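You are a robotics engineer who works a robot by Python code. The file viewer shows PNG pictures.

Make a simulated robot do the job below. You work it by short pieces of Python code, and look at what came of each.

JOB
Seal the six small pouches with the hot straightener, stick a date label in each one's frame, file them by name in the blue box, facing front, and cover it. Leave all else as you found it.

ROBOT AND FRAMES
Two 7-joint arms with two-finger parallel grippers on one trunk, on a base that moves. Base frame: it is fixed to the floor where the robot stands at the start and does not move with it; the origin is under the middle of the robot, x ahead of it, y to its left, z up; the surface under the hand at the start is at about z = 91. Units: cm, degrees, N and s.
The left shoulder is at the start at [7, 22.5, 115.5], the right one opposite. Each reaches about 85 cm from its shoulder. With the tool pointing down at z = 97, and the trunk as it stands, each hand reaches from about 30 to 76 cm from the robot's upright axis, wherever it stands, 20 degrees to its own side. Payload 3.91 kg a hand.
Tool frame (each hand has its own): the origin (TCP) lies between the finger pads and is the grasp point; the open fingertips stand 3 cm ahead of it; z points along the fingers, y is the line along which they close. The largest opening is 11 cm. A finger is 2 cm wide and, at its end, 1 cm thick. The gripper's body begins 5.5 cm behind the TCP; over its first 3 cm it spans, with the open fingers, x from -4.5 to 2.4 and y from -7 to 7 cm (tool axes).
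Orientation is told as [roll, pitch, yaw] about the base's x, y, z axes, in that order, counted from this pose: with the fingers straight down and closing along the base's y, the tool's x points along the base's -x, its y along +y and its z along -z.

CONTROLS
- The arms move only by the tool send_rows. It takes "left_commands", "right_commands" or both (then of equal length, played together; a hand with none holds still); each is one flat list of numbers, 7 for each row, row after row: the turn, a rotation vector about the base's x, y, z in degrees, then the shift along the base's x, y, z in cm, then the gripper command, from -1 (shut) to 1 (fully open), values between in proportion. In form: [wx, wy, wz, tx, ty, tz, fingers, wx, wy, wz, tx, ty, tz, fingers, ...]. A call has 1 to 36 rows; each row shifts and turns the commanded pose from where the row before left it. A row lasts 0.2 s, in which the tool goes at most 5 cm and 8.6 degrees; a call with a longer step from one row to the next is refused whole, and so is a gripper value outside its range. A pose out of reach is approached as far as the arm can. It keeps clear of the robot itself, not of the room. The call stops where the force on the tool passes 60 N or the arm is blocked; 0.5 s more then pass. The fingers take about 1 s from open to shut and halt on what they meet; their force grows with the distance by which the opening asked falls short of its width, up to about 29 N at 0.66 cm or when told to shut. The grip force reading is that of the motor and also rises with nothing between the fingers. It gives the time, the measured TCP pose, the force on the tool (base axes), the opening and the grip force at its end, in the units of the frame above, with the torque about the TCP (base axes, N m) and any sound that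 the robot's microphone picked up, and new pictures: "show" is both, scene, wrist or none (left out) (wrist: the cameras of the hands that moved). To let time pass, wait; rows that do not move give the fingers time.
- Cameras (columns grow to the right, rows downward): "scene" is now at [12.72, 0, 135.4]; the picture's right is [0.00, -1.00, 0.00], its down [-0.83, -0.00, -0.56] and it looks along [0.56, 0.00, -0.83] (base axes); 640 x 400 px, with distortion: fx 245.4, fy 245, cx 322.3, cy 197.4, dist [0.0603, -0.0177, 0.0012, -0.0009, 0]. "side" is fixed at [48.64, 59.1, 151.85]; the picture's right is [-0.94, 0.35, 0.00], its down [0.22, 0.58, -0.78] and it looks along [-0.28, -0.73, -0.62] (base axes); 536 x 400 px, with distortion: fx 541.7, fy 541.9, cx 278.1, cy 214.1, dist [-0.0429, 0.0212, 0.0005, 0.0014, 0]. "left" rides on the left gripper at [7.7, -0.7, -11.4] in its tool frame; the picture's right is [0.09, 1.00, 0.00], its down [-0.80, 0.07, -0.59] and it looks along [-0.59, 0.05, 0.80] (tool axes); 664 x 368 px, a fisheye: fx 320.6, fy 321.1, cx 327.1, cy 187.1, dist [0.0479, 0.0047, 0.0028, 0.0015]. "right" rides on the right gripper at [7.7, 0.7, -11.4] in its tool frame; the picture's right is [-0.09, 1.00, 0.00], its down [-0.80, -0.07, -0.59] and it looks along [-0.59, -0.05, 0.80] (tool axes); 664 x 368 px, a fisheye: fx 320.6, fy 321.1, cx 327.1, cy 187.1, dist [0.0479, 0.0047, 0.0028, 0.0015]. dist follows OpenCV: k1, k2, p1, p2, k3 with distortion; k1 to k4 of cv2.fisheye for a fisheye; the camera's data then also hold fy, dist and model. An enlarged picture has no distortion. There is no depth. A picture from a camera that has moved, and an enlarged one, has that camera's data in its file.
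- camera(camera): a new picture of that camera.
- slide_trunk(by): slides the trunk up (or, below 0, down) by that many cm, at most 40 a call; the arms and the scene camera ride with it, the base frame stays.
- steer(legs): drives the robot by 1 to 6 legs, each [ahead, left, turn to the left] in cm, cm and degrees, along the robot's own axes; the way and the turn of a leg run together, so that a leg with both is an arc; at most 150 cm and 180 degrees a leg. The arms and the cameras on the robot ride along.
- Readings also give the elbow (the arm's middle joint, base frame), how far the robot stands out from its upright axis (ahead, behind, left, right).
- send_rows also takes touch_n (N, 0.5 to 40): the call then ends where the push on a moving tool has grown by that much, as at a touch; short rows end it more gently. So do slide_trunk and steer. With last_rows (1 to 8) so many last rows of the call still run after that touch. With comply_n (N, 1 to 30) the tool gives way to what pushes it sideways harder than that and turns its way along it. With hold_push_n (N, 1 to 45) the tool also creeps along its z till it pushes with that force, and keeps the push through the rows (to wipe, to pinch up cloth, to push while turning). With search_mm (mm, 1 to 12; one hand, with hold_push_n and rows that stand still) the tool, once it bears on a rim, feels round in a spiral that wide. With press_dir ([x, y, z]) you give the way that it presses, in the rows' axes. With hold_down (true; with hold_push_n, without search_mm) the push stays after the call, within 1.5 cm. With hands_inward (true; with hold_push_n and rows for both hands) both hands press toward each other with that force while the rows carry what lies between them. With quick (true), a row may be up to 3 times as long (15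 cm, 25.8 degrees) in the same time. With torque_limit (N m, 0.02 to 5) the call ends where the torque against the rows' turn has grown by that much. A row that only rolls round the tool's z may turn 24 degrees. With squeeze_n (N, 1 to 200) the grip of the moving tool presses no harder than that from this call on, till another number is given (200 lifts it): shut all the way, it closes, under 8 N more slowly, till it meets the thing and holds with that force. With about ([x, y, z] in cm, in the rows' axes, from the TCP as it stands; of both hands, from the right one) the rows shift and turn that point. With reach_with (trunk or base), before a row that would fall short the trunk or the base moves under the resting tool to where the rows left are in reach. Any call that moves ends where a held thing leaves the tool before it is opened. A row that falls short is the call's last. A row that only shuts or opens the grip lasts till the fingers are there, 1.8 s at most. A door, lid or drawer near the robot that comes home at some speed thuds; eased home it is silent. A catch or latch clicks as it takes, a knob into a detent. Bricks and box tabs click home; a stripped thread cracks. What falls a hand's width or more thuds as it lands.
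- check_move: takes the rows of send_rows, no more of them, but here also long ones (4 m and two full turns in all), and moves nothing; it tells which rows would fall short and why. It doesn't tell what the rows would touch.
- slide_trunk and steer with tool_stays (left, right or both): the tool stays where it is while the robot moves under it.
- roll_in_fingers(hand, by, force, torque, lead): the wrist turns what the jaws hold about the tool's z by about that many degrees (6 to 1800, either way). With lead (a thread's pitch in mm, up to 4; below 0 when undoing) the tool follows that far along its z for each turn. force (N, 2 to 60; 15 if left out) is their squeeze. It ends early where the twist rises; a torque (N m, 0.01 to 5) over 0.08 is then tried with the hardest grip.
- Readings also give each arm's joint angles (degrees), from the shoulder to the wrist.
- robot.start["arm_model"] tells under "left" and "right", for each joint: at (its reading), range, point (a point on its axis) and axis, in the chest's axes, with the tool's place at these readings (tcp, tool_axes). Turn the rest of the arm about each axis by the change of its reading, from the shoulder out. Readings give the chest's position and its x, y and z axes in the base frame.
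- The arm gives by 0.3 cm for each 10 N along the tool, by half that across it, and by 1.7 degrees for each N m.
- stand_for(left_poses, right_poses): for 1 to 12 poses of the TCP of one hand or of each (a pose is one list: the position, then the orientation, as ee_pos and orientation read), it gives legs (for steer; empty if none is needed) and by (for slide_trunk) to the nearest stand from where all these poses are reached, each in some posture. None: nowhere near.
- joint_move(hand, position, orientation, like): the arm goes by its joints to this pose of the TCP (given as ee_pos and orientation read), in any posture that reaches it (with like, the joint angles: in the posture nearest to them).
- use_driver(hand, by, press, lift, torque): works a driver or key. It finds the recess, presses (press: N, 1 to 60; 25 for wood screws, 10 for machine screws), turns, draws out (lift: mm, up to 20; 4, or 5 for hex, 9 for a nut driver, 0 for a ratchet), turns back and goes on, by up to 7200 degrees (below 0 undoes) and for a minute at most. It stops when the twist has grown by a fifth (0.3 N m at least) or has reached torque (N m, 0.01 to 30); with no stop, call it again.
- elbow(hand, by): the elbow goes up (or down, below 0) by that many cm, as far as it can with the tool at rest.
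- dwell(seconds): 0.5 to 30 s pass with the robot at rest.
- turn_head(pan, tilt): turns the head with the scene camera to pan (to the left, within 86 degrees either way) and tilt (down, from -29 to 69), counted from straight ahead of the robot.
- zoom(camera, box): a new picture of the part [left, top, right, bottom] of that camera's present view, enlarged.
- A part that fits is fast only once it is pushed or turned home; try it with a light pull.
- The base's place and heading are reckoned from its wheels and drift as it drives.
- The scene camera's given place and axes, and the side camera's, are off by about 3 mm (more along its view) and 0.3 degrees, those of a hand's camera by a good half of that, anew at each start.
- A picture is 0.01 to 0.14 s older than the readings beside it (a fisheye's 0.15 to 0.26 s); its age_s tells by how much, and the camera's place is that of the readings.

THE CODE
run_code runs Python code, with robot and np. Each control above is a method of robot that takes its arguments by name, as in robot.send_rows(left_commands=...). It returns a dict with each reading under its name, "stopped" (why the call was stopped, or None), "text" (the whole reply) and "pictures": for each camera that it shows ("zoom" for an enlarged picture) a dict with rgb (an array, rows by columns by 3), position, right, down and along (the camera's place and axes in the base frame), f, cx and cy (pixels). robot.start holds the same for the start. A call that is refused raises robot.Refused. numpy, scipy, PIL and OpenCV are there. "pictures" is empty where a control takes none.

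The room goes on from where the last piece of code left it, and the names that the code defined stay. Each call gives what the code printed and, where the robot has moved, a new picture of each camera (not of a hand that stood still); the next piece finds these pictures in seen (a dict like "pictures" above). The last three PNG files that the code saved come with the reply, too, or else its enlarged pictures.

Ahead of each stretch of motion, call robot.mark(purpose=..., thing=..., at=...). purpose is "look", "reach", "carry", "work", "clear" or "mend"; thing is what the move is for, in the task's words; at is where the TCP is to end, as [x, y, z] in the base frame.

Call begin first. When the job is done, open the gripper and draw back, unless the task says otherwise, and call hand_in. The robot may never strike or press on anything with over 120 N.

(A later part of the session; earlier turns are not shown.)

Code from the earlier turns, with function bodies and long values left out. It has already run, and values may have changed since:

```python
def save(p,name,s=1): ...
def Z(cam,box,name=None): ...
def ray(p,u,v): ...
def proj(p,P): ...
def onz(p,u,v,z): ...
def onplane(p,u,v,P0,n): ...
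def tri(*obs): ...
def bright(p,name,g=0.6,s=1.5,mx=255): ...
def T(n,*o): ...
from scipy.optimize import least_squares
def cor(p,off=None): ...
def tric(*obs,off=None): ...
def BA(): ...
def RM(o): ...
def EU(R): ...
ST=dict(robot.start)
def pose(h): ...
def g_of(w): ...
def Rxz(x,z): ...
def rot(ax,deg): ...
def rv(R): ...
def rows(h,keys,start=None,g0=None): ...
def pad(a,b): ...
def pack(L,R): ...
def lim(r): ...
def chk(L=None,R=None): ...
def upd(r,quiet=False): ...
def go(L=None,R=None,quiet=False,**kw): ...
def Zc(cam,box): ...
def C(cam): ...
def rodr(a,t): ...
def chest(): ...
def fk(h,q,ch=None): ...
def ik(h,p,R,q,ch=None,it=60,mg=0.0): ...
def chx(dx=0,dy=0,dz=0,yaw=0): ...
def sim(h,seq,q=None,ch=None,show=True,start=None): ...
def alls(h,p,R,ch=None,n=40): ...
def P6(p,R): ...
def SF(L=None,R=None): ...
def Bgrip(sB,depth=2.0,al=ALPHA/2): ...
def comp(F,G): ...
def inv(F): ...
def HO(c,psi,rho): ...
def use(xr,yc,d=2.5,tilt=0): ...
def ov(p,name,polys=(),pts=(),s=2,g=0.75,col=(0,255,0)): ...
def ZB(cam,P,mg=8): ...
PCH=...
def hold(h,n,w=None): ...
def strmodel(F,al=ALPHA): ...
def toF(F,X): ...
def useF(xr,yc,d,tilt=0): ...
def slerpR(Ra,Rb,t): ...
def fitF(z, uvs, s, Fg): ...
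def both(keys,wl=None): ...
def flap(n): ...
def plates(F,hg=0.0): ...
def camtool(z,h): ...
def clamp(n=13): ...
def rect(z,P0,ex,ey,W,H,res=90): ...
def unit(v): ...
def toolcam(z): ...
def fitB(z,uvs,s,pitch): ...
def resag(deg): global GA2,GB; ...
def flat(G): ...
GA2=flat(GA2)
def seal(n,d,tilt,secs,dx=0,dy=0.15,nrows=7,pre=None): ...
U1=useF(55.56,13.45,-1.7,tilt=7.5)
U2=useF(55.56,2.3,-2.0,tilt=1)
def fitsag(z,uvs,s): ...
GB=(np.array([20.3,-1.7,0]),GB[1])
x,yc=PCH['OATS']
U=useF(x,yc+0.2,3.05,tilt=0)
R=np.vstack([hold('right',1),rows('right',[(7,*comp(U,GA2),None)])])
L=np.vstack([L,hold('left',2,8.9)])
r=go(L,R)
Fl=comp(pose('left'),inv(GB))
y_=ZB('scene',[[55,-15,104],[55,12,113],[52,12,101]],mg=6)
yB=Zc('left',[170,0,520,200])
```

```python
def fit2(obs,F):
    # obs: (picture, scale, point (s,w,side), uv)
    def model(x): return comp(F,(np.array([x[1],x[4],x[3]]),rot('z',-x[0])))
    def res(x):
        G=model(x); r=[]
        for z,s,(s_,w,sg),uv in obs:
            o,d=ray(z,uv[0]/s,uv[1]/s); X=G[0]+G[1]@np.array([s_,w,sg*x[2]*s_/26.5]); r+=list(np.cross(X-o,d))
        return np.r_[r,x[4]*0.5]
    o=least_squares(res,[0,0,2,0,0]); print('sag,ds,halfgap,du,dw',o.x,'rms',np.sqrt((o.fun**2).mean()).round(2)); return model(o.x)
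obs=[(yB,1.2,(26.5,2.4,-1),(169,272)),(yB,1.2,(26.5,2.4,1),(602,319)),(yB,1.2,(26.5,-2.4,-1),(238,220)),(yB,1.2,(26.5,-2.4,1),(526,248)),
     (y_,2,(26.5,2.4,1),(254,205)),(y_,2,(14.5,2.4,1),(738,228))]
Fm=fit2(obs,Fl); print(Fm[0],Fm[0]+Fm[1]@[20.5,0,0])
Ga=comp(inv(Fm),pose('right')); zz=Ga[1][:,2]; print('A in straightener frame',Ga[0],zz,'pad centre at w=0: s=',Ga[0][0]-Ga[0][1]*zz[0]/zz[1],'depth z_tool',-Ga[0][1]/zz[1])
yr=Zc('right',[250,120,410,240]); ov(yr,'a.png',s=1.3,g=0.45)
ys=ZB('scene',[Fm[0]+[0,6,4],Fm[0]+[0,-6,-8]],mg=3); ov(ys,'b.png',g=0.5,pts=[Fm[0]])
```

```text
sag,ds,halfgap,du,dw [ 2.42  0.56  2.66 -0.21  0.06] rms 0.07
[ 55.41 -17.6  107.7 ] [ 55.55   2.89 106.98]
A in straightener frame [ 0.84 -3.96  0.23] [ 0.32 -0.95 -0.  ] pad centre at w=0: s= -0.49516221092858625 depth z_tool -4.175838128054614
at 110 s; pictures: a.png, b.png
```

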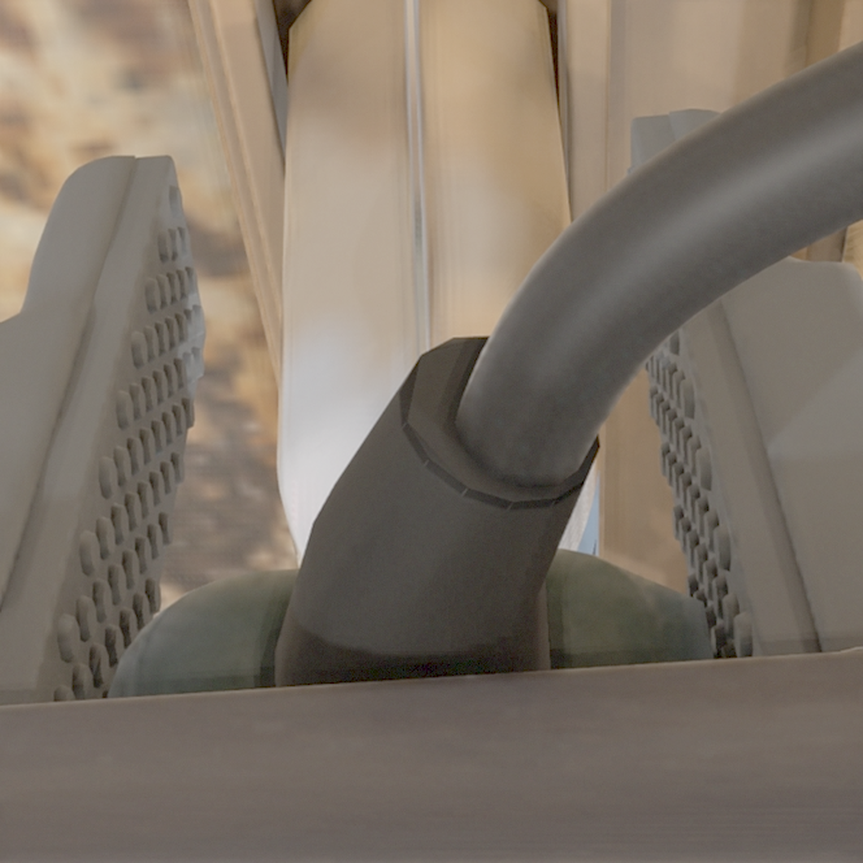

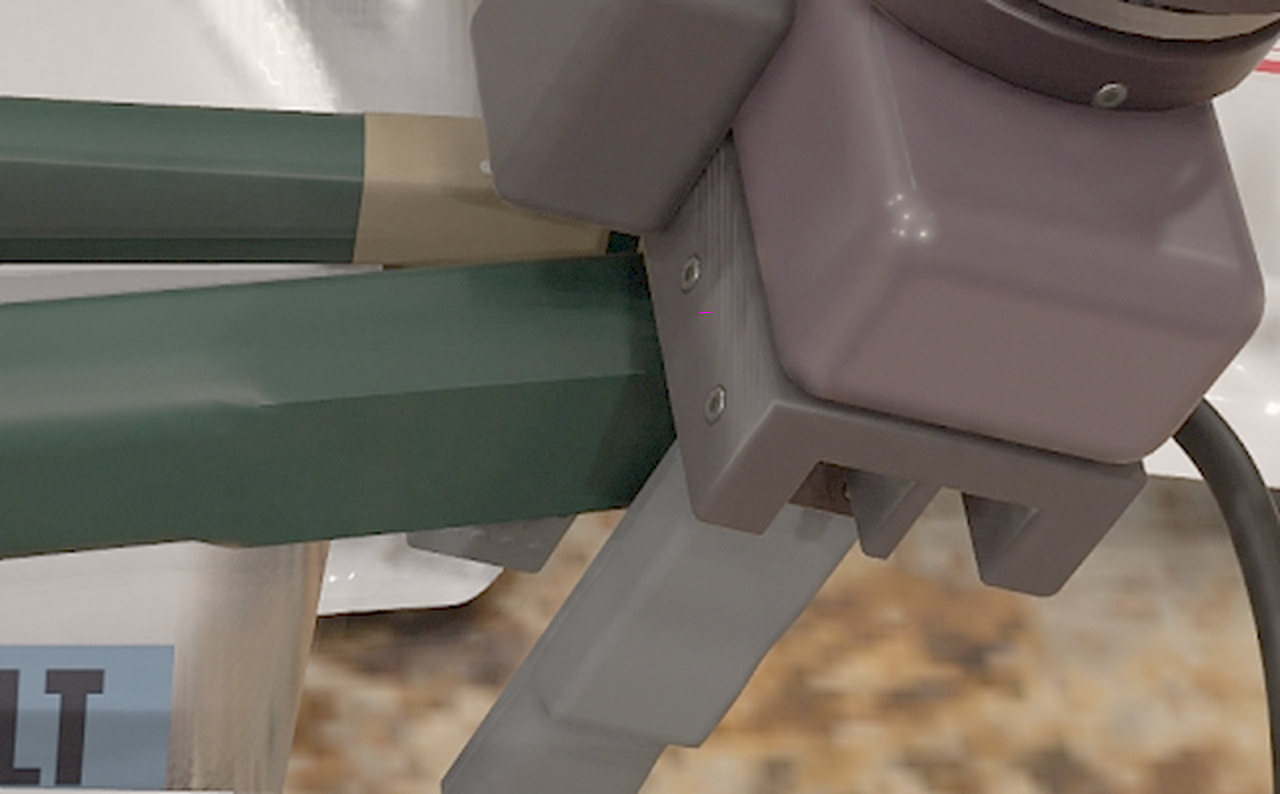

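```python
GA2=flat((Ga[0]+[0.2,0,0],Ga[1])); Gb=comp(inv(Fm),pose('left')); GB=flat((np.array([20.3,-1.6,0]),Gb[1]))
U=useF(x,yc+0.1,2.95,tilt=-0.3)
L=np.vstack([rows('left',[(3,*comp(U,GB),8.6)]),hold('left',1,0),hold('left',2,0)]); R=rows('right',[(3,*comp(U,GA2),None)])
go(L,R); tc=ST['time']
Fl=comp(pose('left'),inv(GB))
y_=ZB('scene',[[55,-15,104],[55,12,113],[52,12,101]],mg=6); ov(y_,'b.png',g=0.7,polys=plates(Fl)+[flap('OATS')])
yB=Zc('left',[230,0,450,200]); ov(yB,'c.png',s=1.2,g=0.6,polys=plates(Fl,0.09)+[flap('OATS')])
```

```text
t 112.2 stopped: None
  left [55.3, 1.95, 106.04] [0.2, -2.4, -89.4] F [0.3, 2.1, -0.7] M [0.03, -0.06, 0.14] w 4.01 gf 27.0 q [114.4, 12.6, -122.3, 80.3, -64.7, 28.3, 68.5]
  right [55.71, -17.26, 103.59] [0.2, -19.5, 89.9] F [0.2, -2.2, -3.9] M [-0.31, 0.04, -0.15] w 3.98 gf 29.0 q [108.1, 35.0, -118.7, 86.9, -55.8, 27.0, 56.8]
  > left joints allow a turn about the tool's z of: [250.0, -110.0]
  > right joints allow a turn about the tool's z of: [130.0, -240.0]
  > heard: click
at 112 s; pictures: scene, right, left, side, b.png, c.png
```

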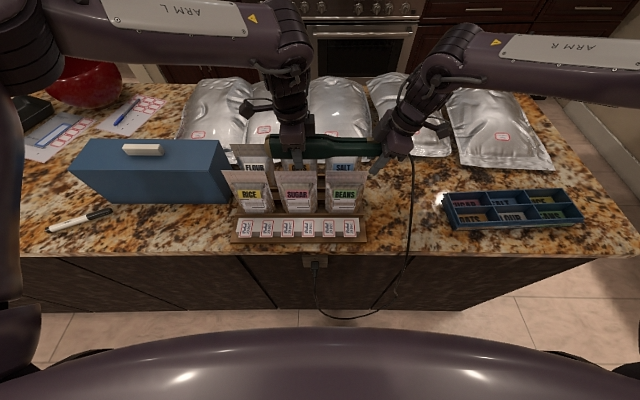

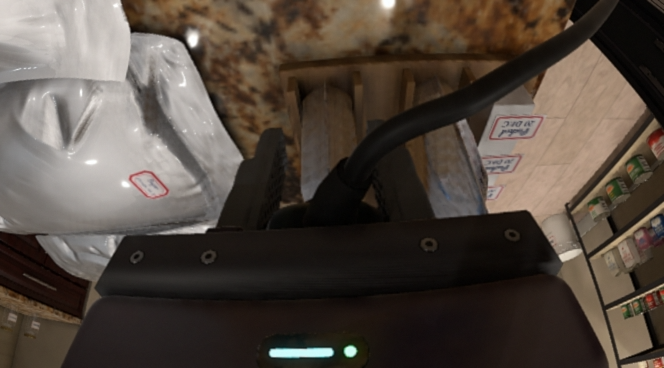

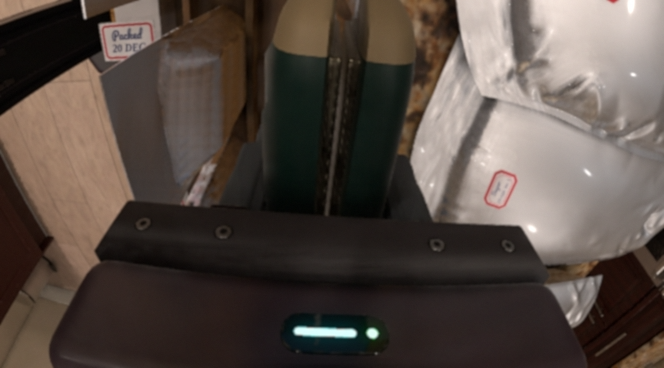

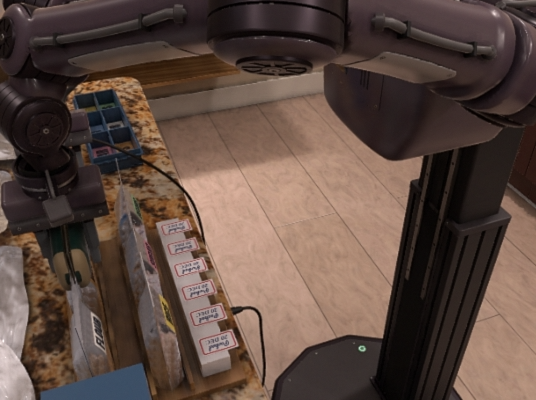

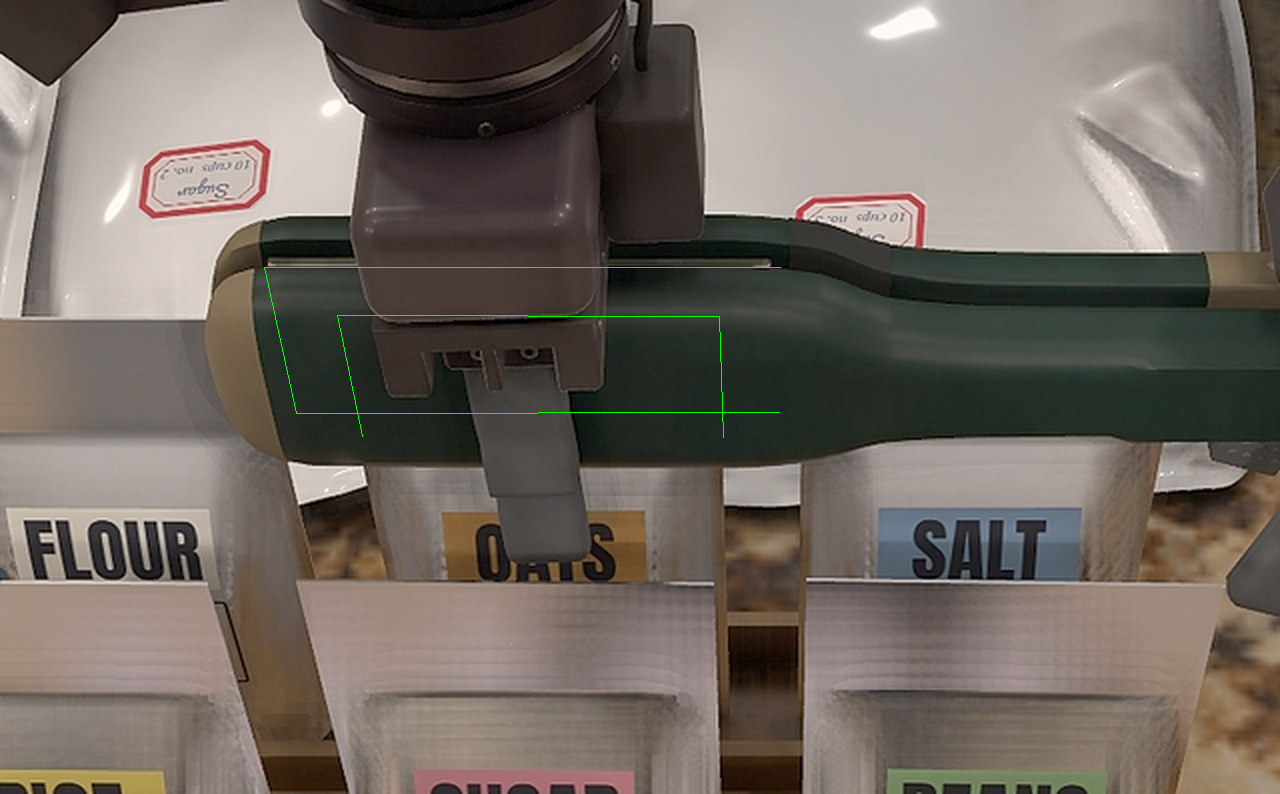

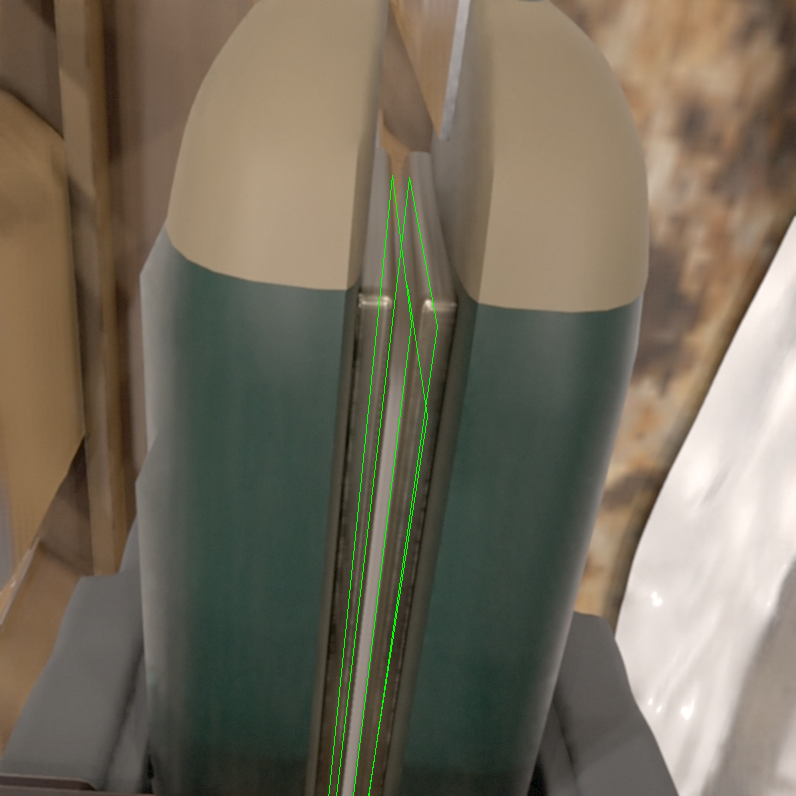

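```python
r=upd(robot.dwell(seconds=4.0))
go(np.vstack([hold('left',1,w) for w in (3.8,4.6,5.8,7.1)]))
U1=useF(55.56,2.25,-1.6,tilt=-0.5); U2=useF(55.56,-8.95,-2.0,tilt=-0.5)
robot.mark(purpose='carry',thing='hot straightener, to the SALT pouch',at=[float(v) for v in comp(U2,GB)[0]])
L,R=both([(5,U1),(8,U2)]); go(L,R)
Fl=comp(pose('left'),inv(GB))
y_=ZB('scene',[[55,-22,104],[55,19,115],[52,19,101]],mg=6); ov(y_,'b.png',g=0.7,polys=plates(Fl,1.95))
yB=Zc('left',[200,0,480,200]); ov(yB,'c.png',s=1.2,g=0.6,polys=plates(Fl,1.95)+[flap('SALT')])
yz=ZB('scene',[[55.5,-3,103],[55.5,18.5,109]],mg=3); ov(yz,'a.png',g=0.8)
```

```text
t 116.2 stopped: None
  left [55.3, 1.93, 106.05] [0.1, -2.5, -89.3] F [0.3, 1.8, -0.1] M [-0.07, -0.04, 0.17] w 4.01 gf 26.5 q [114.4, 12.6, -122.3, 80.3, -64.7, 28.3, 68.5]
  right [55.72, -17.27, 103.6] [0.2, -19.5, 89.9] F [0.1, -2.3, -3.1] M [-0.29, 0.06, -0.17] w 3.98 gf 29.1 q [108.1, 35.0, -118.7, 86.9, -55.8, 27.0, 56.8]
t 119.2 stopped: None
  left [55.33, 2.21, 105.94] [0.1, -2.5, -89.9] F [0.7, -2.2, 0.4] M [0.0, 0.01, 0.01] w 7.16 gf 1.5 q [114.4, 12.8, -122.4, 80.5, -64.7, 28.3, 67.9]
  right [55.57, -17.2, 103.59] [-0.1, -19.4, 90.3] F [-1.3, 1.7, -3.2] M [-0.35, -0.03, 0.02] w 4.04 gf 29.2 q [108.1, 35.0, -118.7, 87.1, -55.7, 26.9, 56.7]
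  > left joints allow a turn about the tool's z of: [250.0, -110.0]
t 122.3 stopped: None
  left [55.71, -9.06, 111.11] [0.1, -2.5, -89.9] F [-1.3, 0.3, -1.3] M [-0.04, -0.07, -0.01] w 7.17 gf 2.3 q [116.2, -6.5, -119.2, 62.4, -70.3, 38.1, 69.8]
  right [55.57, -28.26, 108.72] [-0.1, -19.1, 89.8] F [1.1, -0.5, -2.8] M [-0.16, 0.02, -0.32] w 4.04 gf 29.0 q [117.4, 45.6, -123.6, 85.4, -64.5, 34.3, 42.8]
  > left joints allow a turn about the tool's z of: [270.0, -110.0]
  > right joints allow a turn about the tool's z of: [130.0, -220.0]
at 123 s; pictures: scene, right, left, side, b.png, c.png, a.png
```

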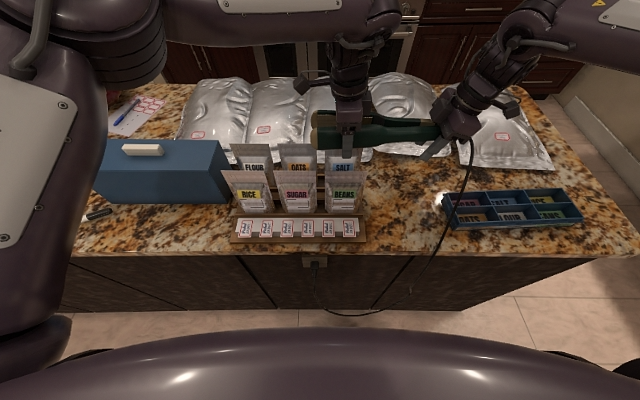

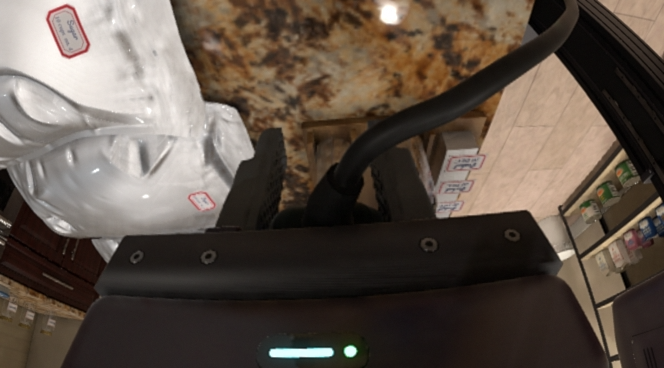

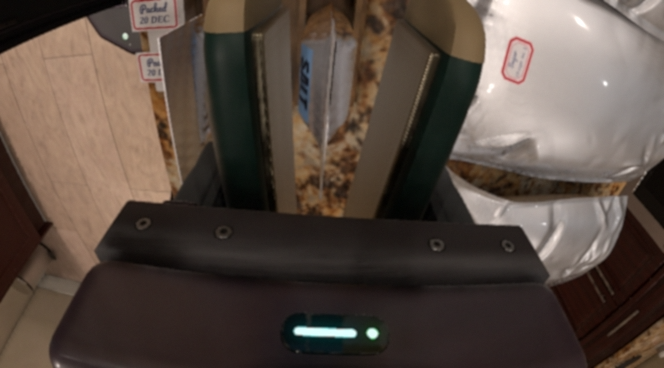

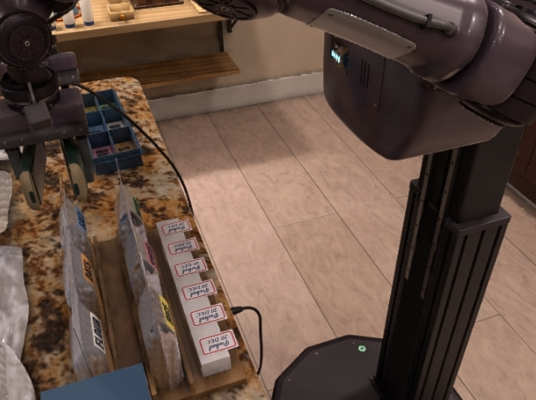

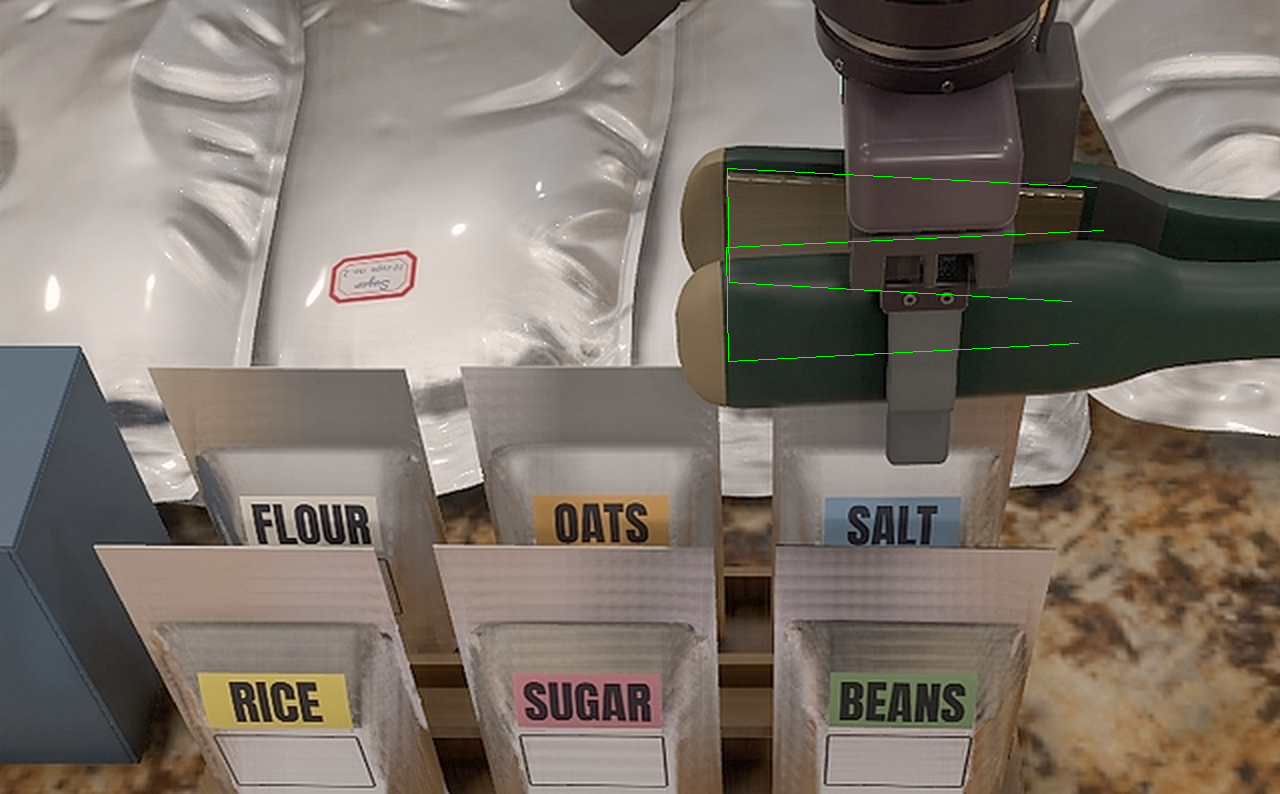

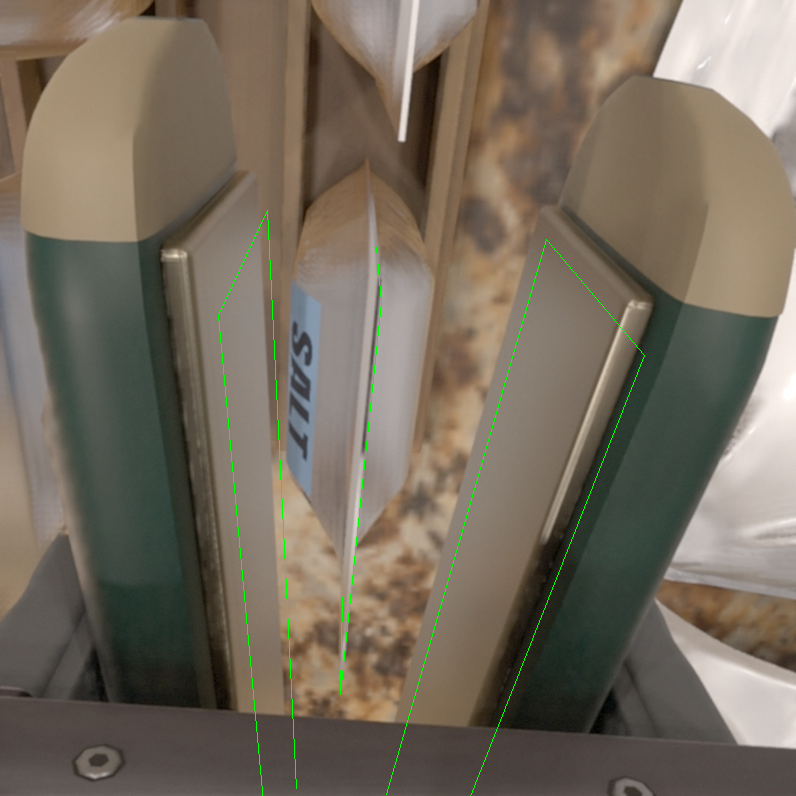

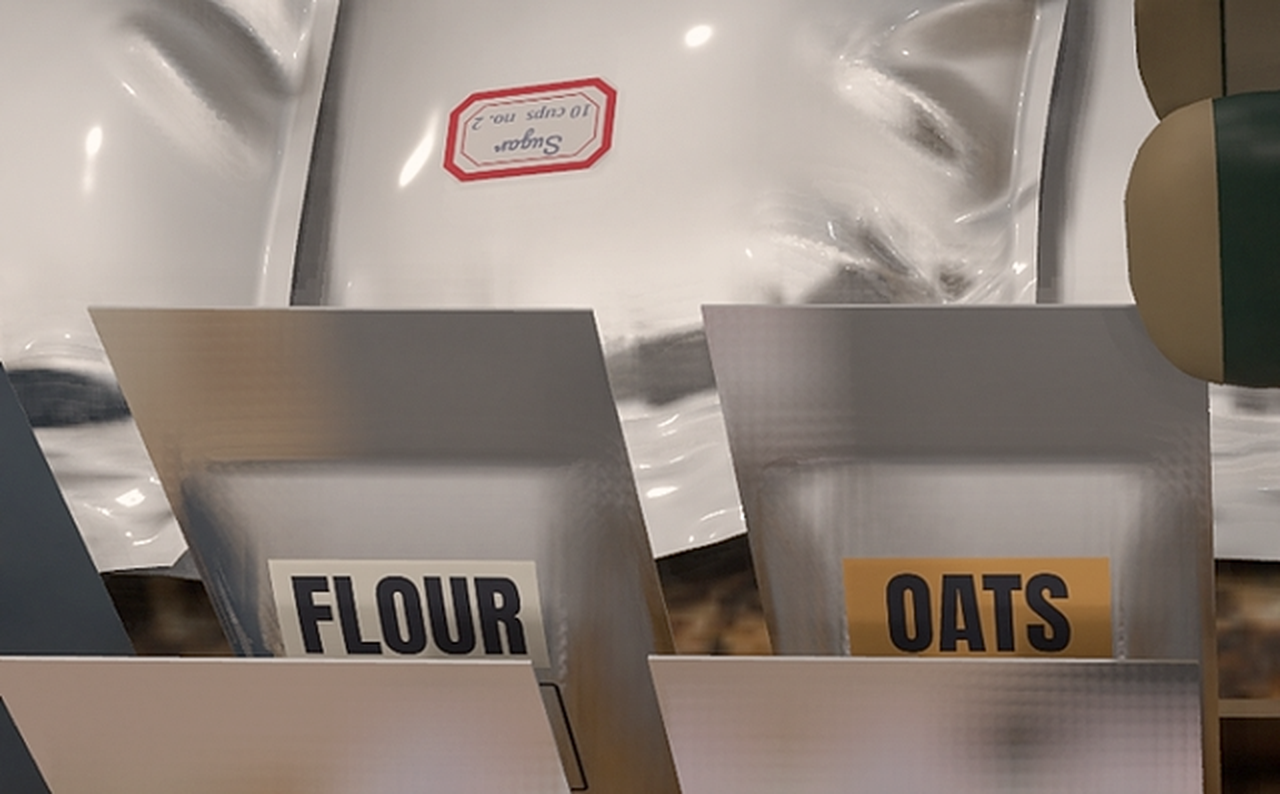

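```python
def seal(n,d,tilt,secs,dx=0,dy=0.0,nrows=6,pre=None):
    x,yc=PCH[n]; U=useF(x+dx,yc+dy,d,tilt=tilt)
    robot.mark(purpose='work',thing='seal the %s pouch'%n,at=[float(v) for v in comp(U,GB)[0]])
    L,R=both((pre or [])+[(nrows,U)])
    L=np.vstack([L,hold('left',1,7.1),hold('left',1,0),hold('left',2,0)])
    go(L,R); Fl=comp(pose('left'),inv(GB))
    z=ZB('scene',[[x,yc-9,103],[x,yc+9,113],[x-2,yc+9,99]],mg=6); ov(z,'a.png',g=0.6,s=1.6,polys=plates(Fl)+[flap(n)])
    upd(robot.dwell(seconds=secs-1.2),True)
    go(np.vstack([hold('left',1,w) for w in (3.8,4.6,5.8,7.1)]))
seal('SALT',2.95,-0.3,8.5)
U1=useF(55.56,-9.0,-3.4,tilt=-0.5); U2=useF(47.2,-9.0,-3.4,tilt=-0.5)
robot.mark(purpose='carry',thing='hot straightener, to the BEANS pouch',at=[float(v) for v in comp(U2,GB)[0]])
L,R=both([(7,U1),(7,U2)]); print([ (comp(U1,G)[0]+3*comp(U1,G)[1][:,2]) for G in (GB,GA2)]); go(L,R)
Fl=comp(pose('left'),inv(GB))
y_=ZB('scene',[[55,-22,104],[55,9,111],[45,9,101],[45,-22,117]],mg=6); ov(y_,'b.png',g=0.7,polys=plates(Fl,1.95))
yB=Zc('left',[200,0,560,230]); ov(yB,'c.png',s=1.3,g=0.6,polys=plates(Fl,1.95)+[flap('BEANS')])
```

```text
t 127.6 stopped: None
  left [55.4, -9.35, 106.18] [-0.3, -2.3, -89.8] F [0.7, -2.4, -0.6] M [-0.03, -0.06, 0.27] w 4.0 gf 28.5 q [110.4, -6.5, -119.8, 62.5, -67.5, 33.3, 71.2]
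  right [55.61, -28.69, 103.51] [0.4, -18.8, 89.9] F [-0.6, 1.7, -2.9] M [-0.27, 0.03, -0.2] w 3.95 gf 29.4 q [111.1, 45.6, -123.9, 84.3, -60.1, 30.8, 42.0]
  > left joints allow a turn about the tool's z of: [270.0, -110.0]
  > right joints allow a turn about the tool's z of: [140.0, -220.0]
  > heard: click
t 137.2 stopped: None
  left [55.55, -9.32, 106.04] [-0.2, -2.2, -90.0] F [-0.2, -0.1, 0.6] M [-0.01, -0.04, 0.03] w 7.13 gf 2.0 q [110.3, -7.0, -120.1, 61.9, -67.6, 33.5, 70.7]
  right [55.64, -28.69, 103.53] [0.1, -18.9, 90.0] F [0.7, -0.8, -2.4] M [-0.21, 0.04, -0.17] w 4.01 gf 28.9 q [111.1, 45.7, -123.9, 84.3, -59.9, 30.8, 41.9]
  > left joints allow a turn about the tool's z of: [270.0, -110.0]
[array([ 55.56,  -9.3 , 109.45]), array([ 55.56, -27.44, 107.09])]
t 140.6 stopped: None
  left [47.05, -9.24, 112.68] [0.2, -2.4, -89.9] F [-0.8, -0.5, -1.2] M [-0.01, -0.05, 0.05] w 7.13 gf 2.2 q [122.2, 2.5, -111.9, 87.3, -68.3, 32.8, 85.7]
  right [47.22, -28.35, 109.89] [0.1, -18.8, 90.1] F [-0.1, 0.8, -3.2] M [-0.32, -0.01, -0.13] w 4.01 gf 29.3 q [124.7, 59.3, -122.9, 106.7, -68.5, 28.4, 48.7]
  > left joints allow a turn about the tool's z of: [210.0, -90.0]
  > right joints allow a turn about the tool's z of: [120.0, -220.0]
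at 141 s; pictures: scene, right, left, side, a.png, b.png, c.png
```

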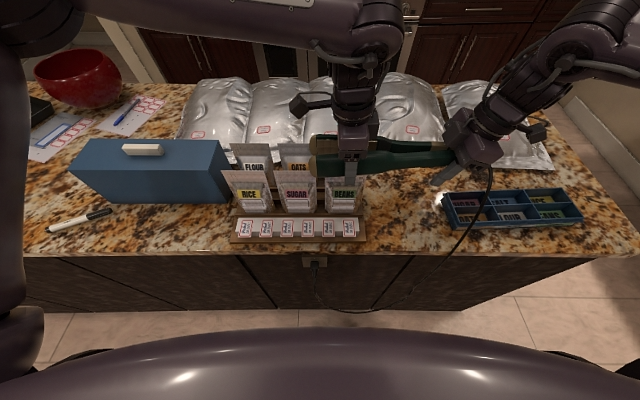

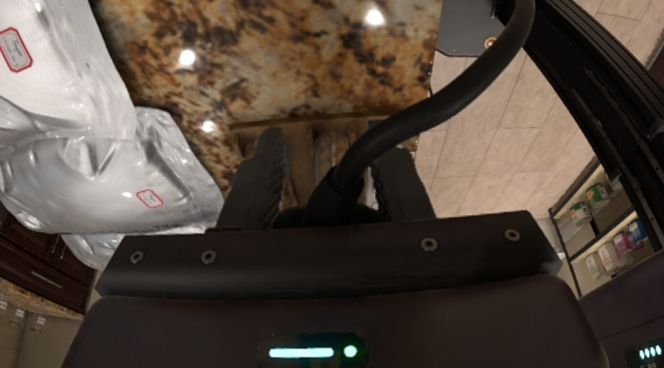

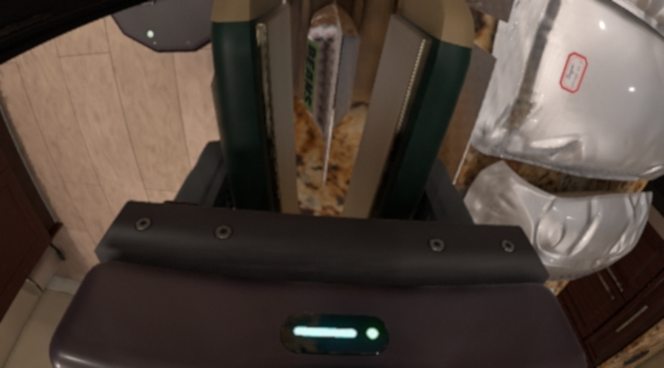

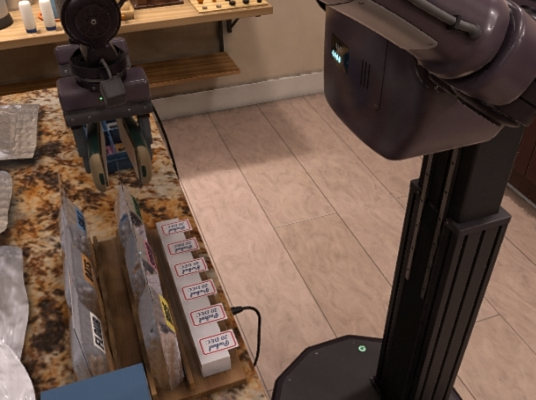

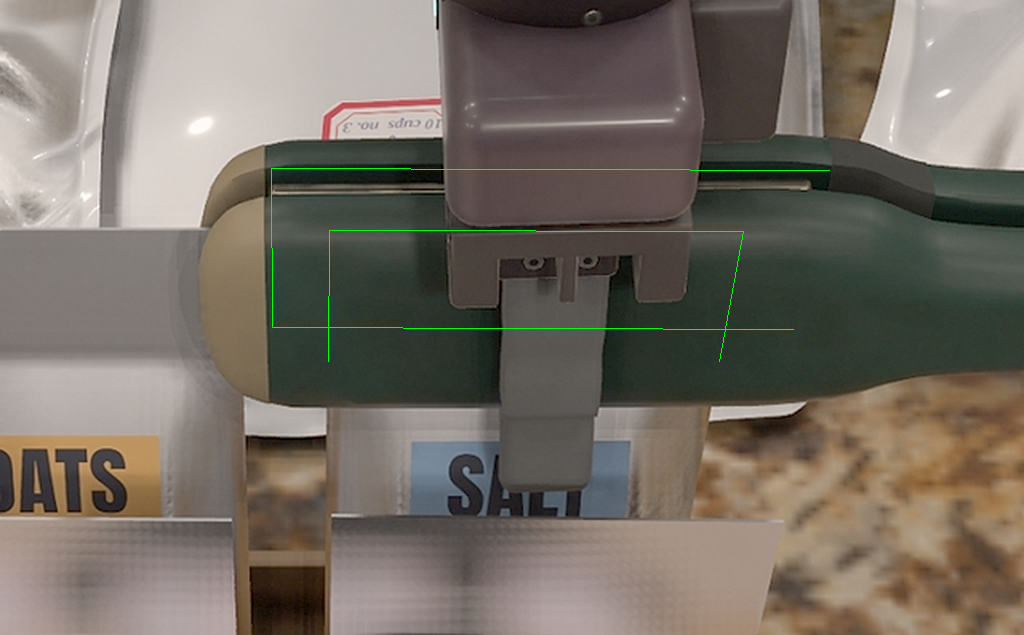

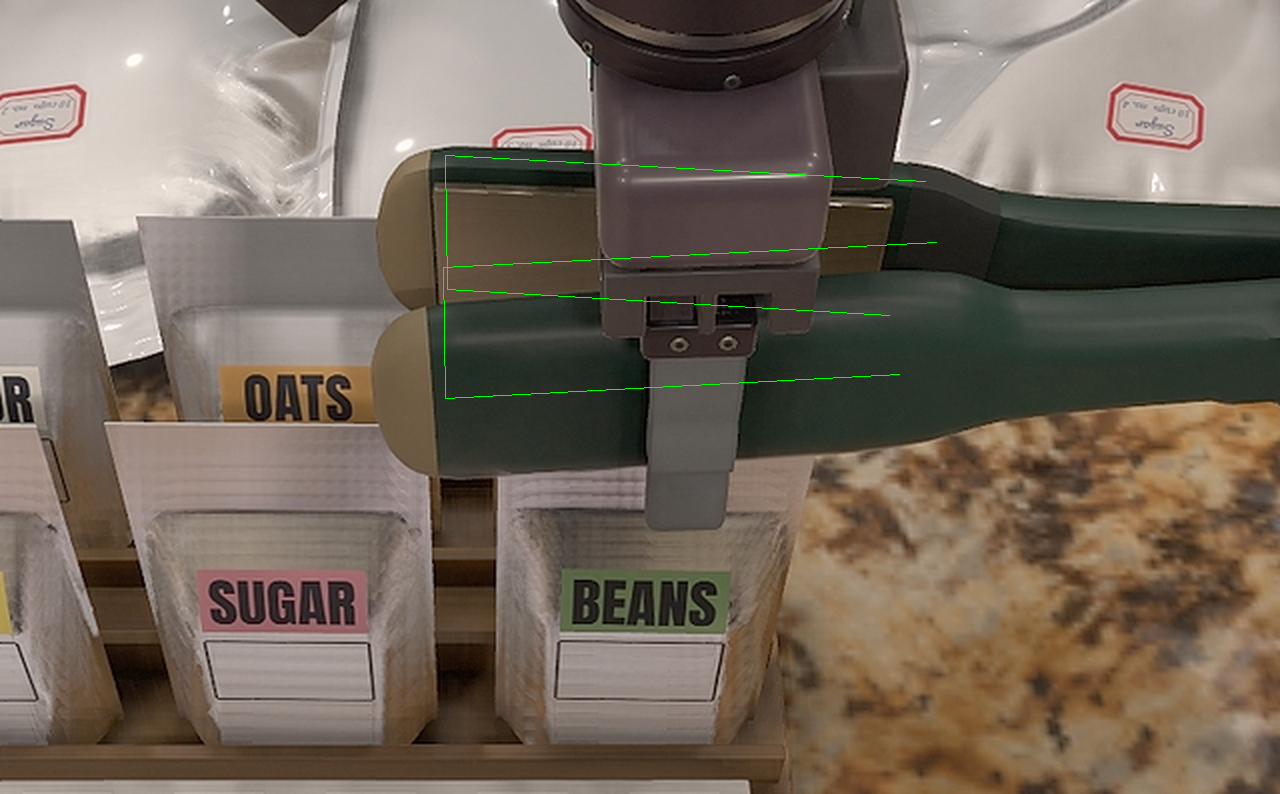

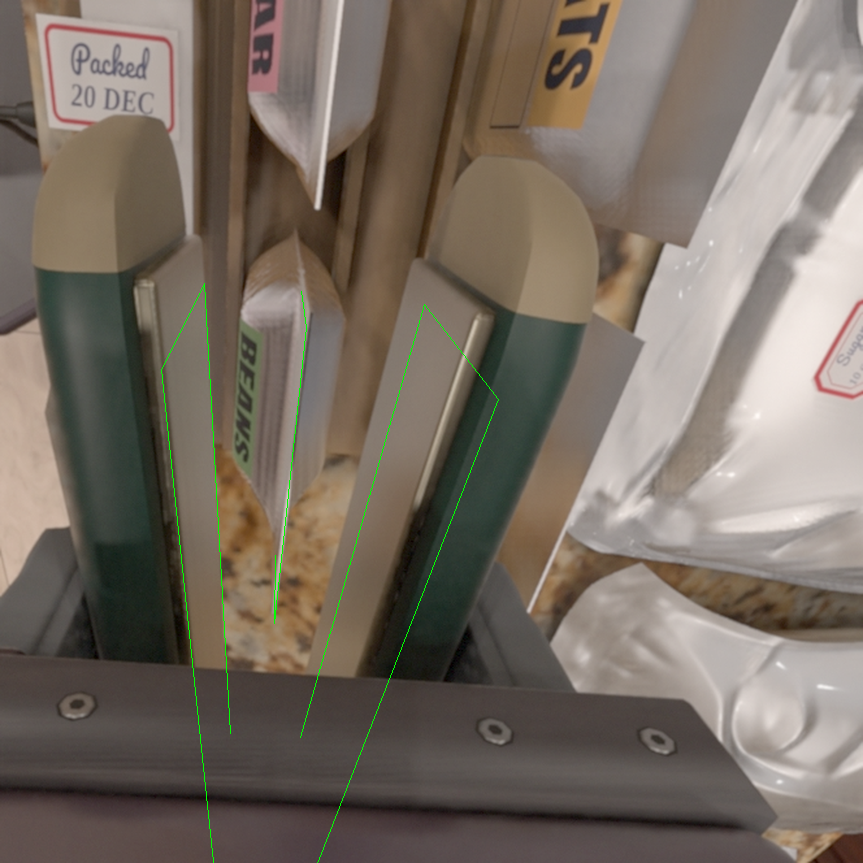

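```python
obs=[(yB,1.3,(26.5,2.4,-1),(153,284)),(yB,1.3,(26.5,2.4,1),(478,316)),(yB,1.3,(26.5,-2.4,-1),(198,239)),(yB,1.3,(26.5,-2.4,1),(414,260)),
     (y_,2,(26.5,2.4,1),(436,188)),(y_,2,(14.6,2.4,1),(891,205))]
Fm=fit2(obs,Fl); print(Fm[0],Fm[0]+Fm[1]@[20.5,0,0])
Ga=comp(inv(Fm),pose('right')); zz=Ga[1][:,2]; print('A in straightener frame',Ga[0],zz,'pad centre at w=0: s=',Ga[0][0]-Ga[0][1]*zz[0]/zz[1],'depth z_tool',-Ga[0][1]/zz[1])
Gb=comp(inv(Fm),pose('left')); print(Gb[0],Gb[1][:,2])
yr=Zc('right',[250,120,410,240]); ov(yr,'a.png',s=1.0,g=0.45)
ys=Zc('left',[430,20,520,210]); ov(ys,'b.png',s=1.3,g=0.6)
y5=Zc('side',[45,160,125,260]); ov(y5,'c.png',s=1.8)
```

```text
sag,ds,halfgap,du,dw [ 1.95  0.52  2.01 -0.18 -0.15] rms 0.09
[ 46.9  -29.03 114.01] [ 46.87  -8.54 113.44]
A in straightener frame [ 0.79 -4.1   0.3 ] [ 0.35 -0.94 -0.  ] pad centre at w=0: s= -0.7325180006683696 depth z_tool -4.371588486785139
[19.82 -0.78  0.18] [-0.01 -1.    0.  ]
at 141 s; pictures: a.png, b.png, c.png
```

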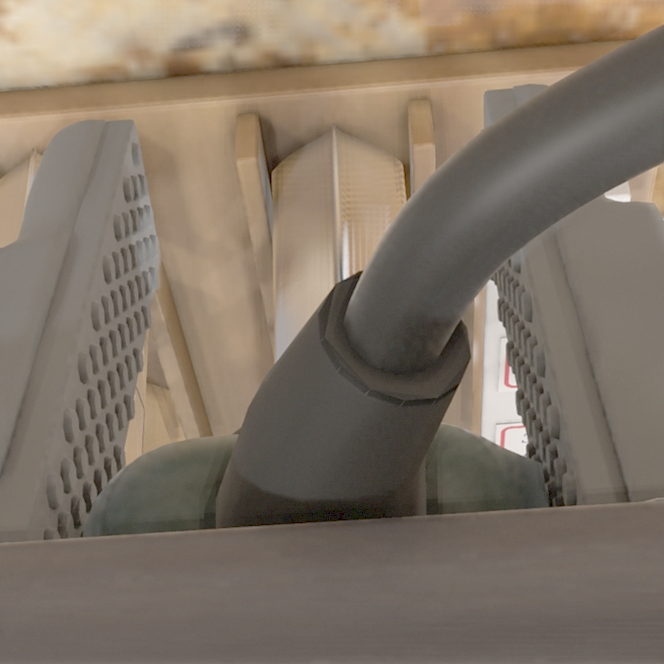

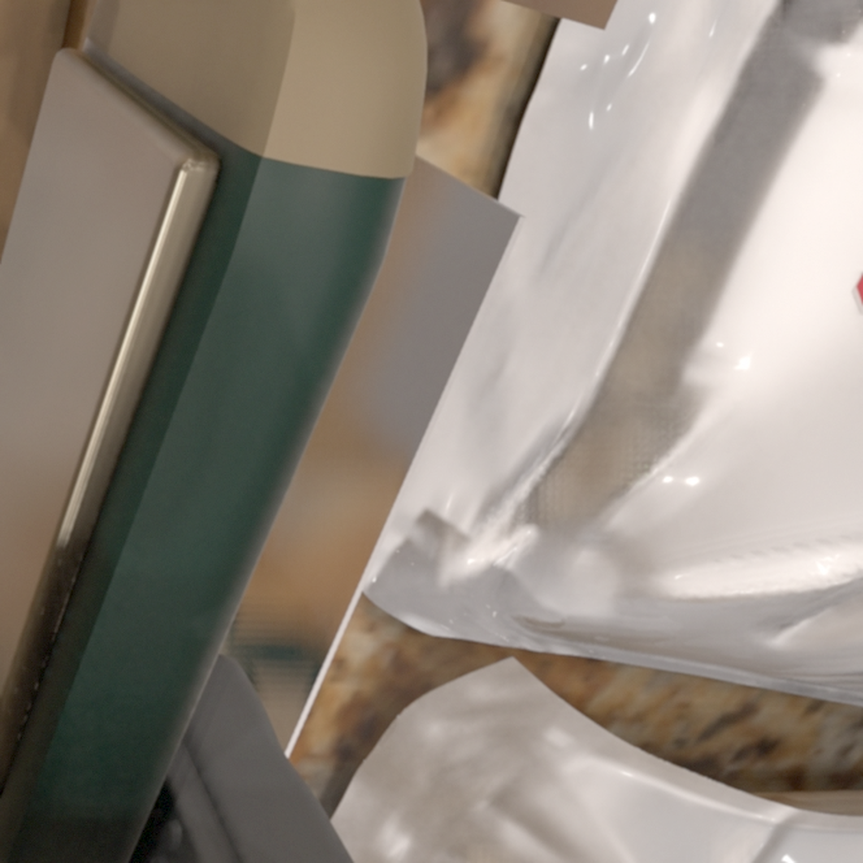

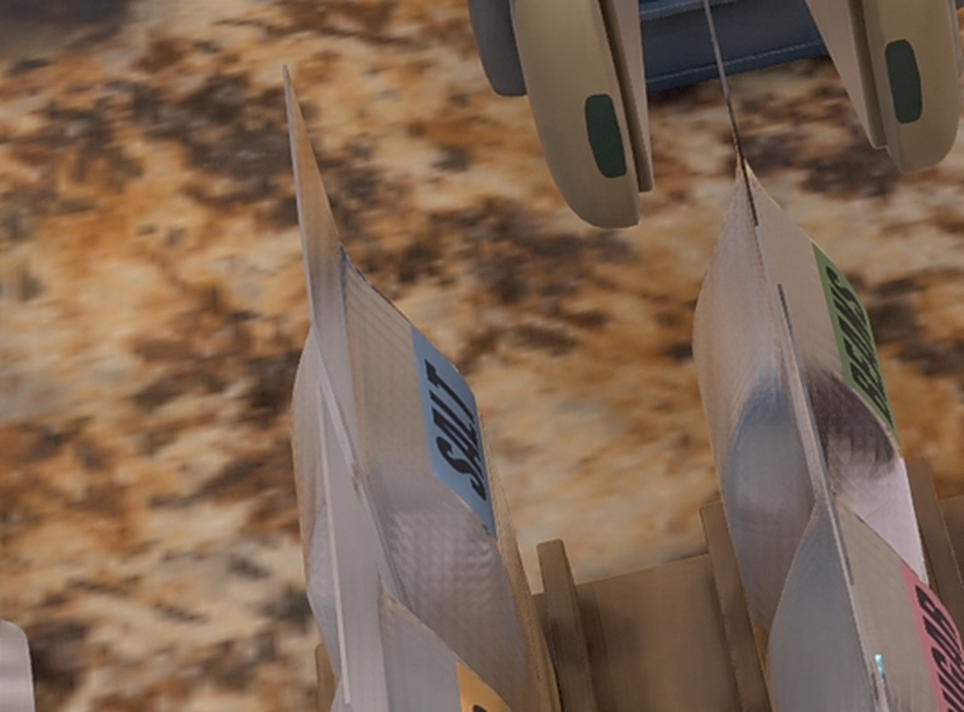

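```python
GA2=flat((Ga[0]+[0.2,0,0],Ga[1])); GB=flat((Gb[0]+[0.2,0,0],Gb[1]))
seal('BEANS',2.85,-0.3,5.0,nrows=7)
import shutil; shutil.copy('a.png','b.png')
U1=useF(47.2,-9.0,-1.9,tilt=-1.0); U2=useF(47.2,2.15,-2.0,tilt=-1.0)
robot.mark(purpose='carry',thing='hot straightener, to the SUGAR pouch',at=[float(v) for v in comp(U2,GB)[0]])
L,R=both([(5,U1),(8,U2)]); go(L,R)
Fl=comp(pose('left'),inv(GB))
y_=ZB('scene',[[55,-22,104],[55,12,111],[45,12,101],[45,-22,117]],mg=6); ov(y_,'a.png',g=0.7,polys=plates(Fl,1.95))
yB=Zc('left',[200,0,480,200]); ov(yB,'c.png',s=1.2,g=0.6,polys=plates(Fl,1.95)+[flap('SUGAR')])
```

```text
t 144.4 stopped: None
  left [47.2, -9.39, 106.79] [-0.2, -0.5, -90.1] F [-2.1, 0.9, -0.7] M [-0.01, 0.02, 0.0] w 4.01 gf 28.9 q [115.9, -0.1, -114.9, 85.9, -66.3, 27.5, 86.2]
  right [47.09, -28.47, 103.72] [0.3, -20.6, 89.6] F [1.9, -1.8, -3.4] M [-0.3, 0.12, -0.32] w 3.98 gf 28.8 q [114.6, 61.3, -122.2, 105.9, -62.0, 23.0, 46.7]
  > left joints allow a turn about the tool's z of: [170.0, -90.0]
  > right joints allow a turn about the tool's z of: [130.0, -220.0]
  > heard: click
t 150.7 stopped: None
  left [47.21, -9.33, 106.69] [-0.3, -0.4, -90.1] F [-0.4, -0.7, -0.4] M [0.0, 0.01, 0.03] w 7.18 gf 2.1 q [115.8, -0.4, -114.9, 85.6, -66.4, 27.5, 86.2]
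  right [47.09, -28.49, 103.73] [-0.1, -20.9, 89.9] F [0.9, -0.2, -2.3] M [-0.2, -0.03, -0.14] w 4.04 gf 28.7 q [114.6, 61.7, -122.2, 106.1, -61.6, 22.9, 46.3]
  > left joints allow a turn about the tool's z of: [170.0, -90.0]
t 153.7 stopped: None
  left [47.04, 1.74, 112.03] [0.4, 0.0, -90.1] F [0.5, -2.2, -0.2] M [-0.01, 0.01, -0.01] w 7.19 gf 2.0 q [124.8, 18.3, -116.6, 100.4, -69.5, 29.1, 79.6]
  right [47.05, -17.23, 108.09] [-0.2, -21.0, 90.2] F [0.1, 1.2, -3.7] M [-0.46, -0.02, -0.06] w 4.04 gf 28.5 q [113.5, 48.7, -113.0, 109.7, -60.6, 22.4, 64.7]
  > left joints allow a turn about the tool's z of: [270.0, -90.0]
  > right joints allow a turn about the tool's z of: [110.0, -250.0]
at 154 s; pictures: scene, right, left, side, b.png, a.png, c.png
```

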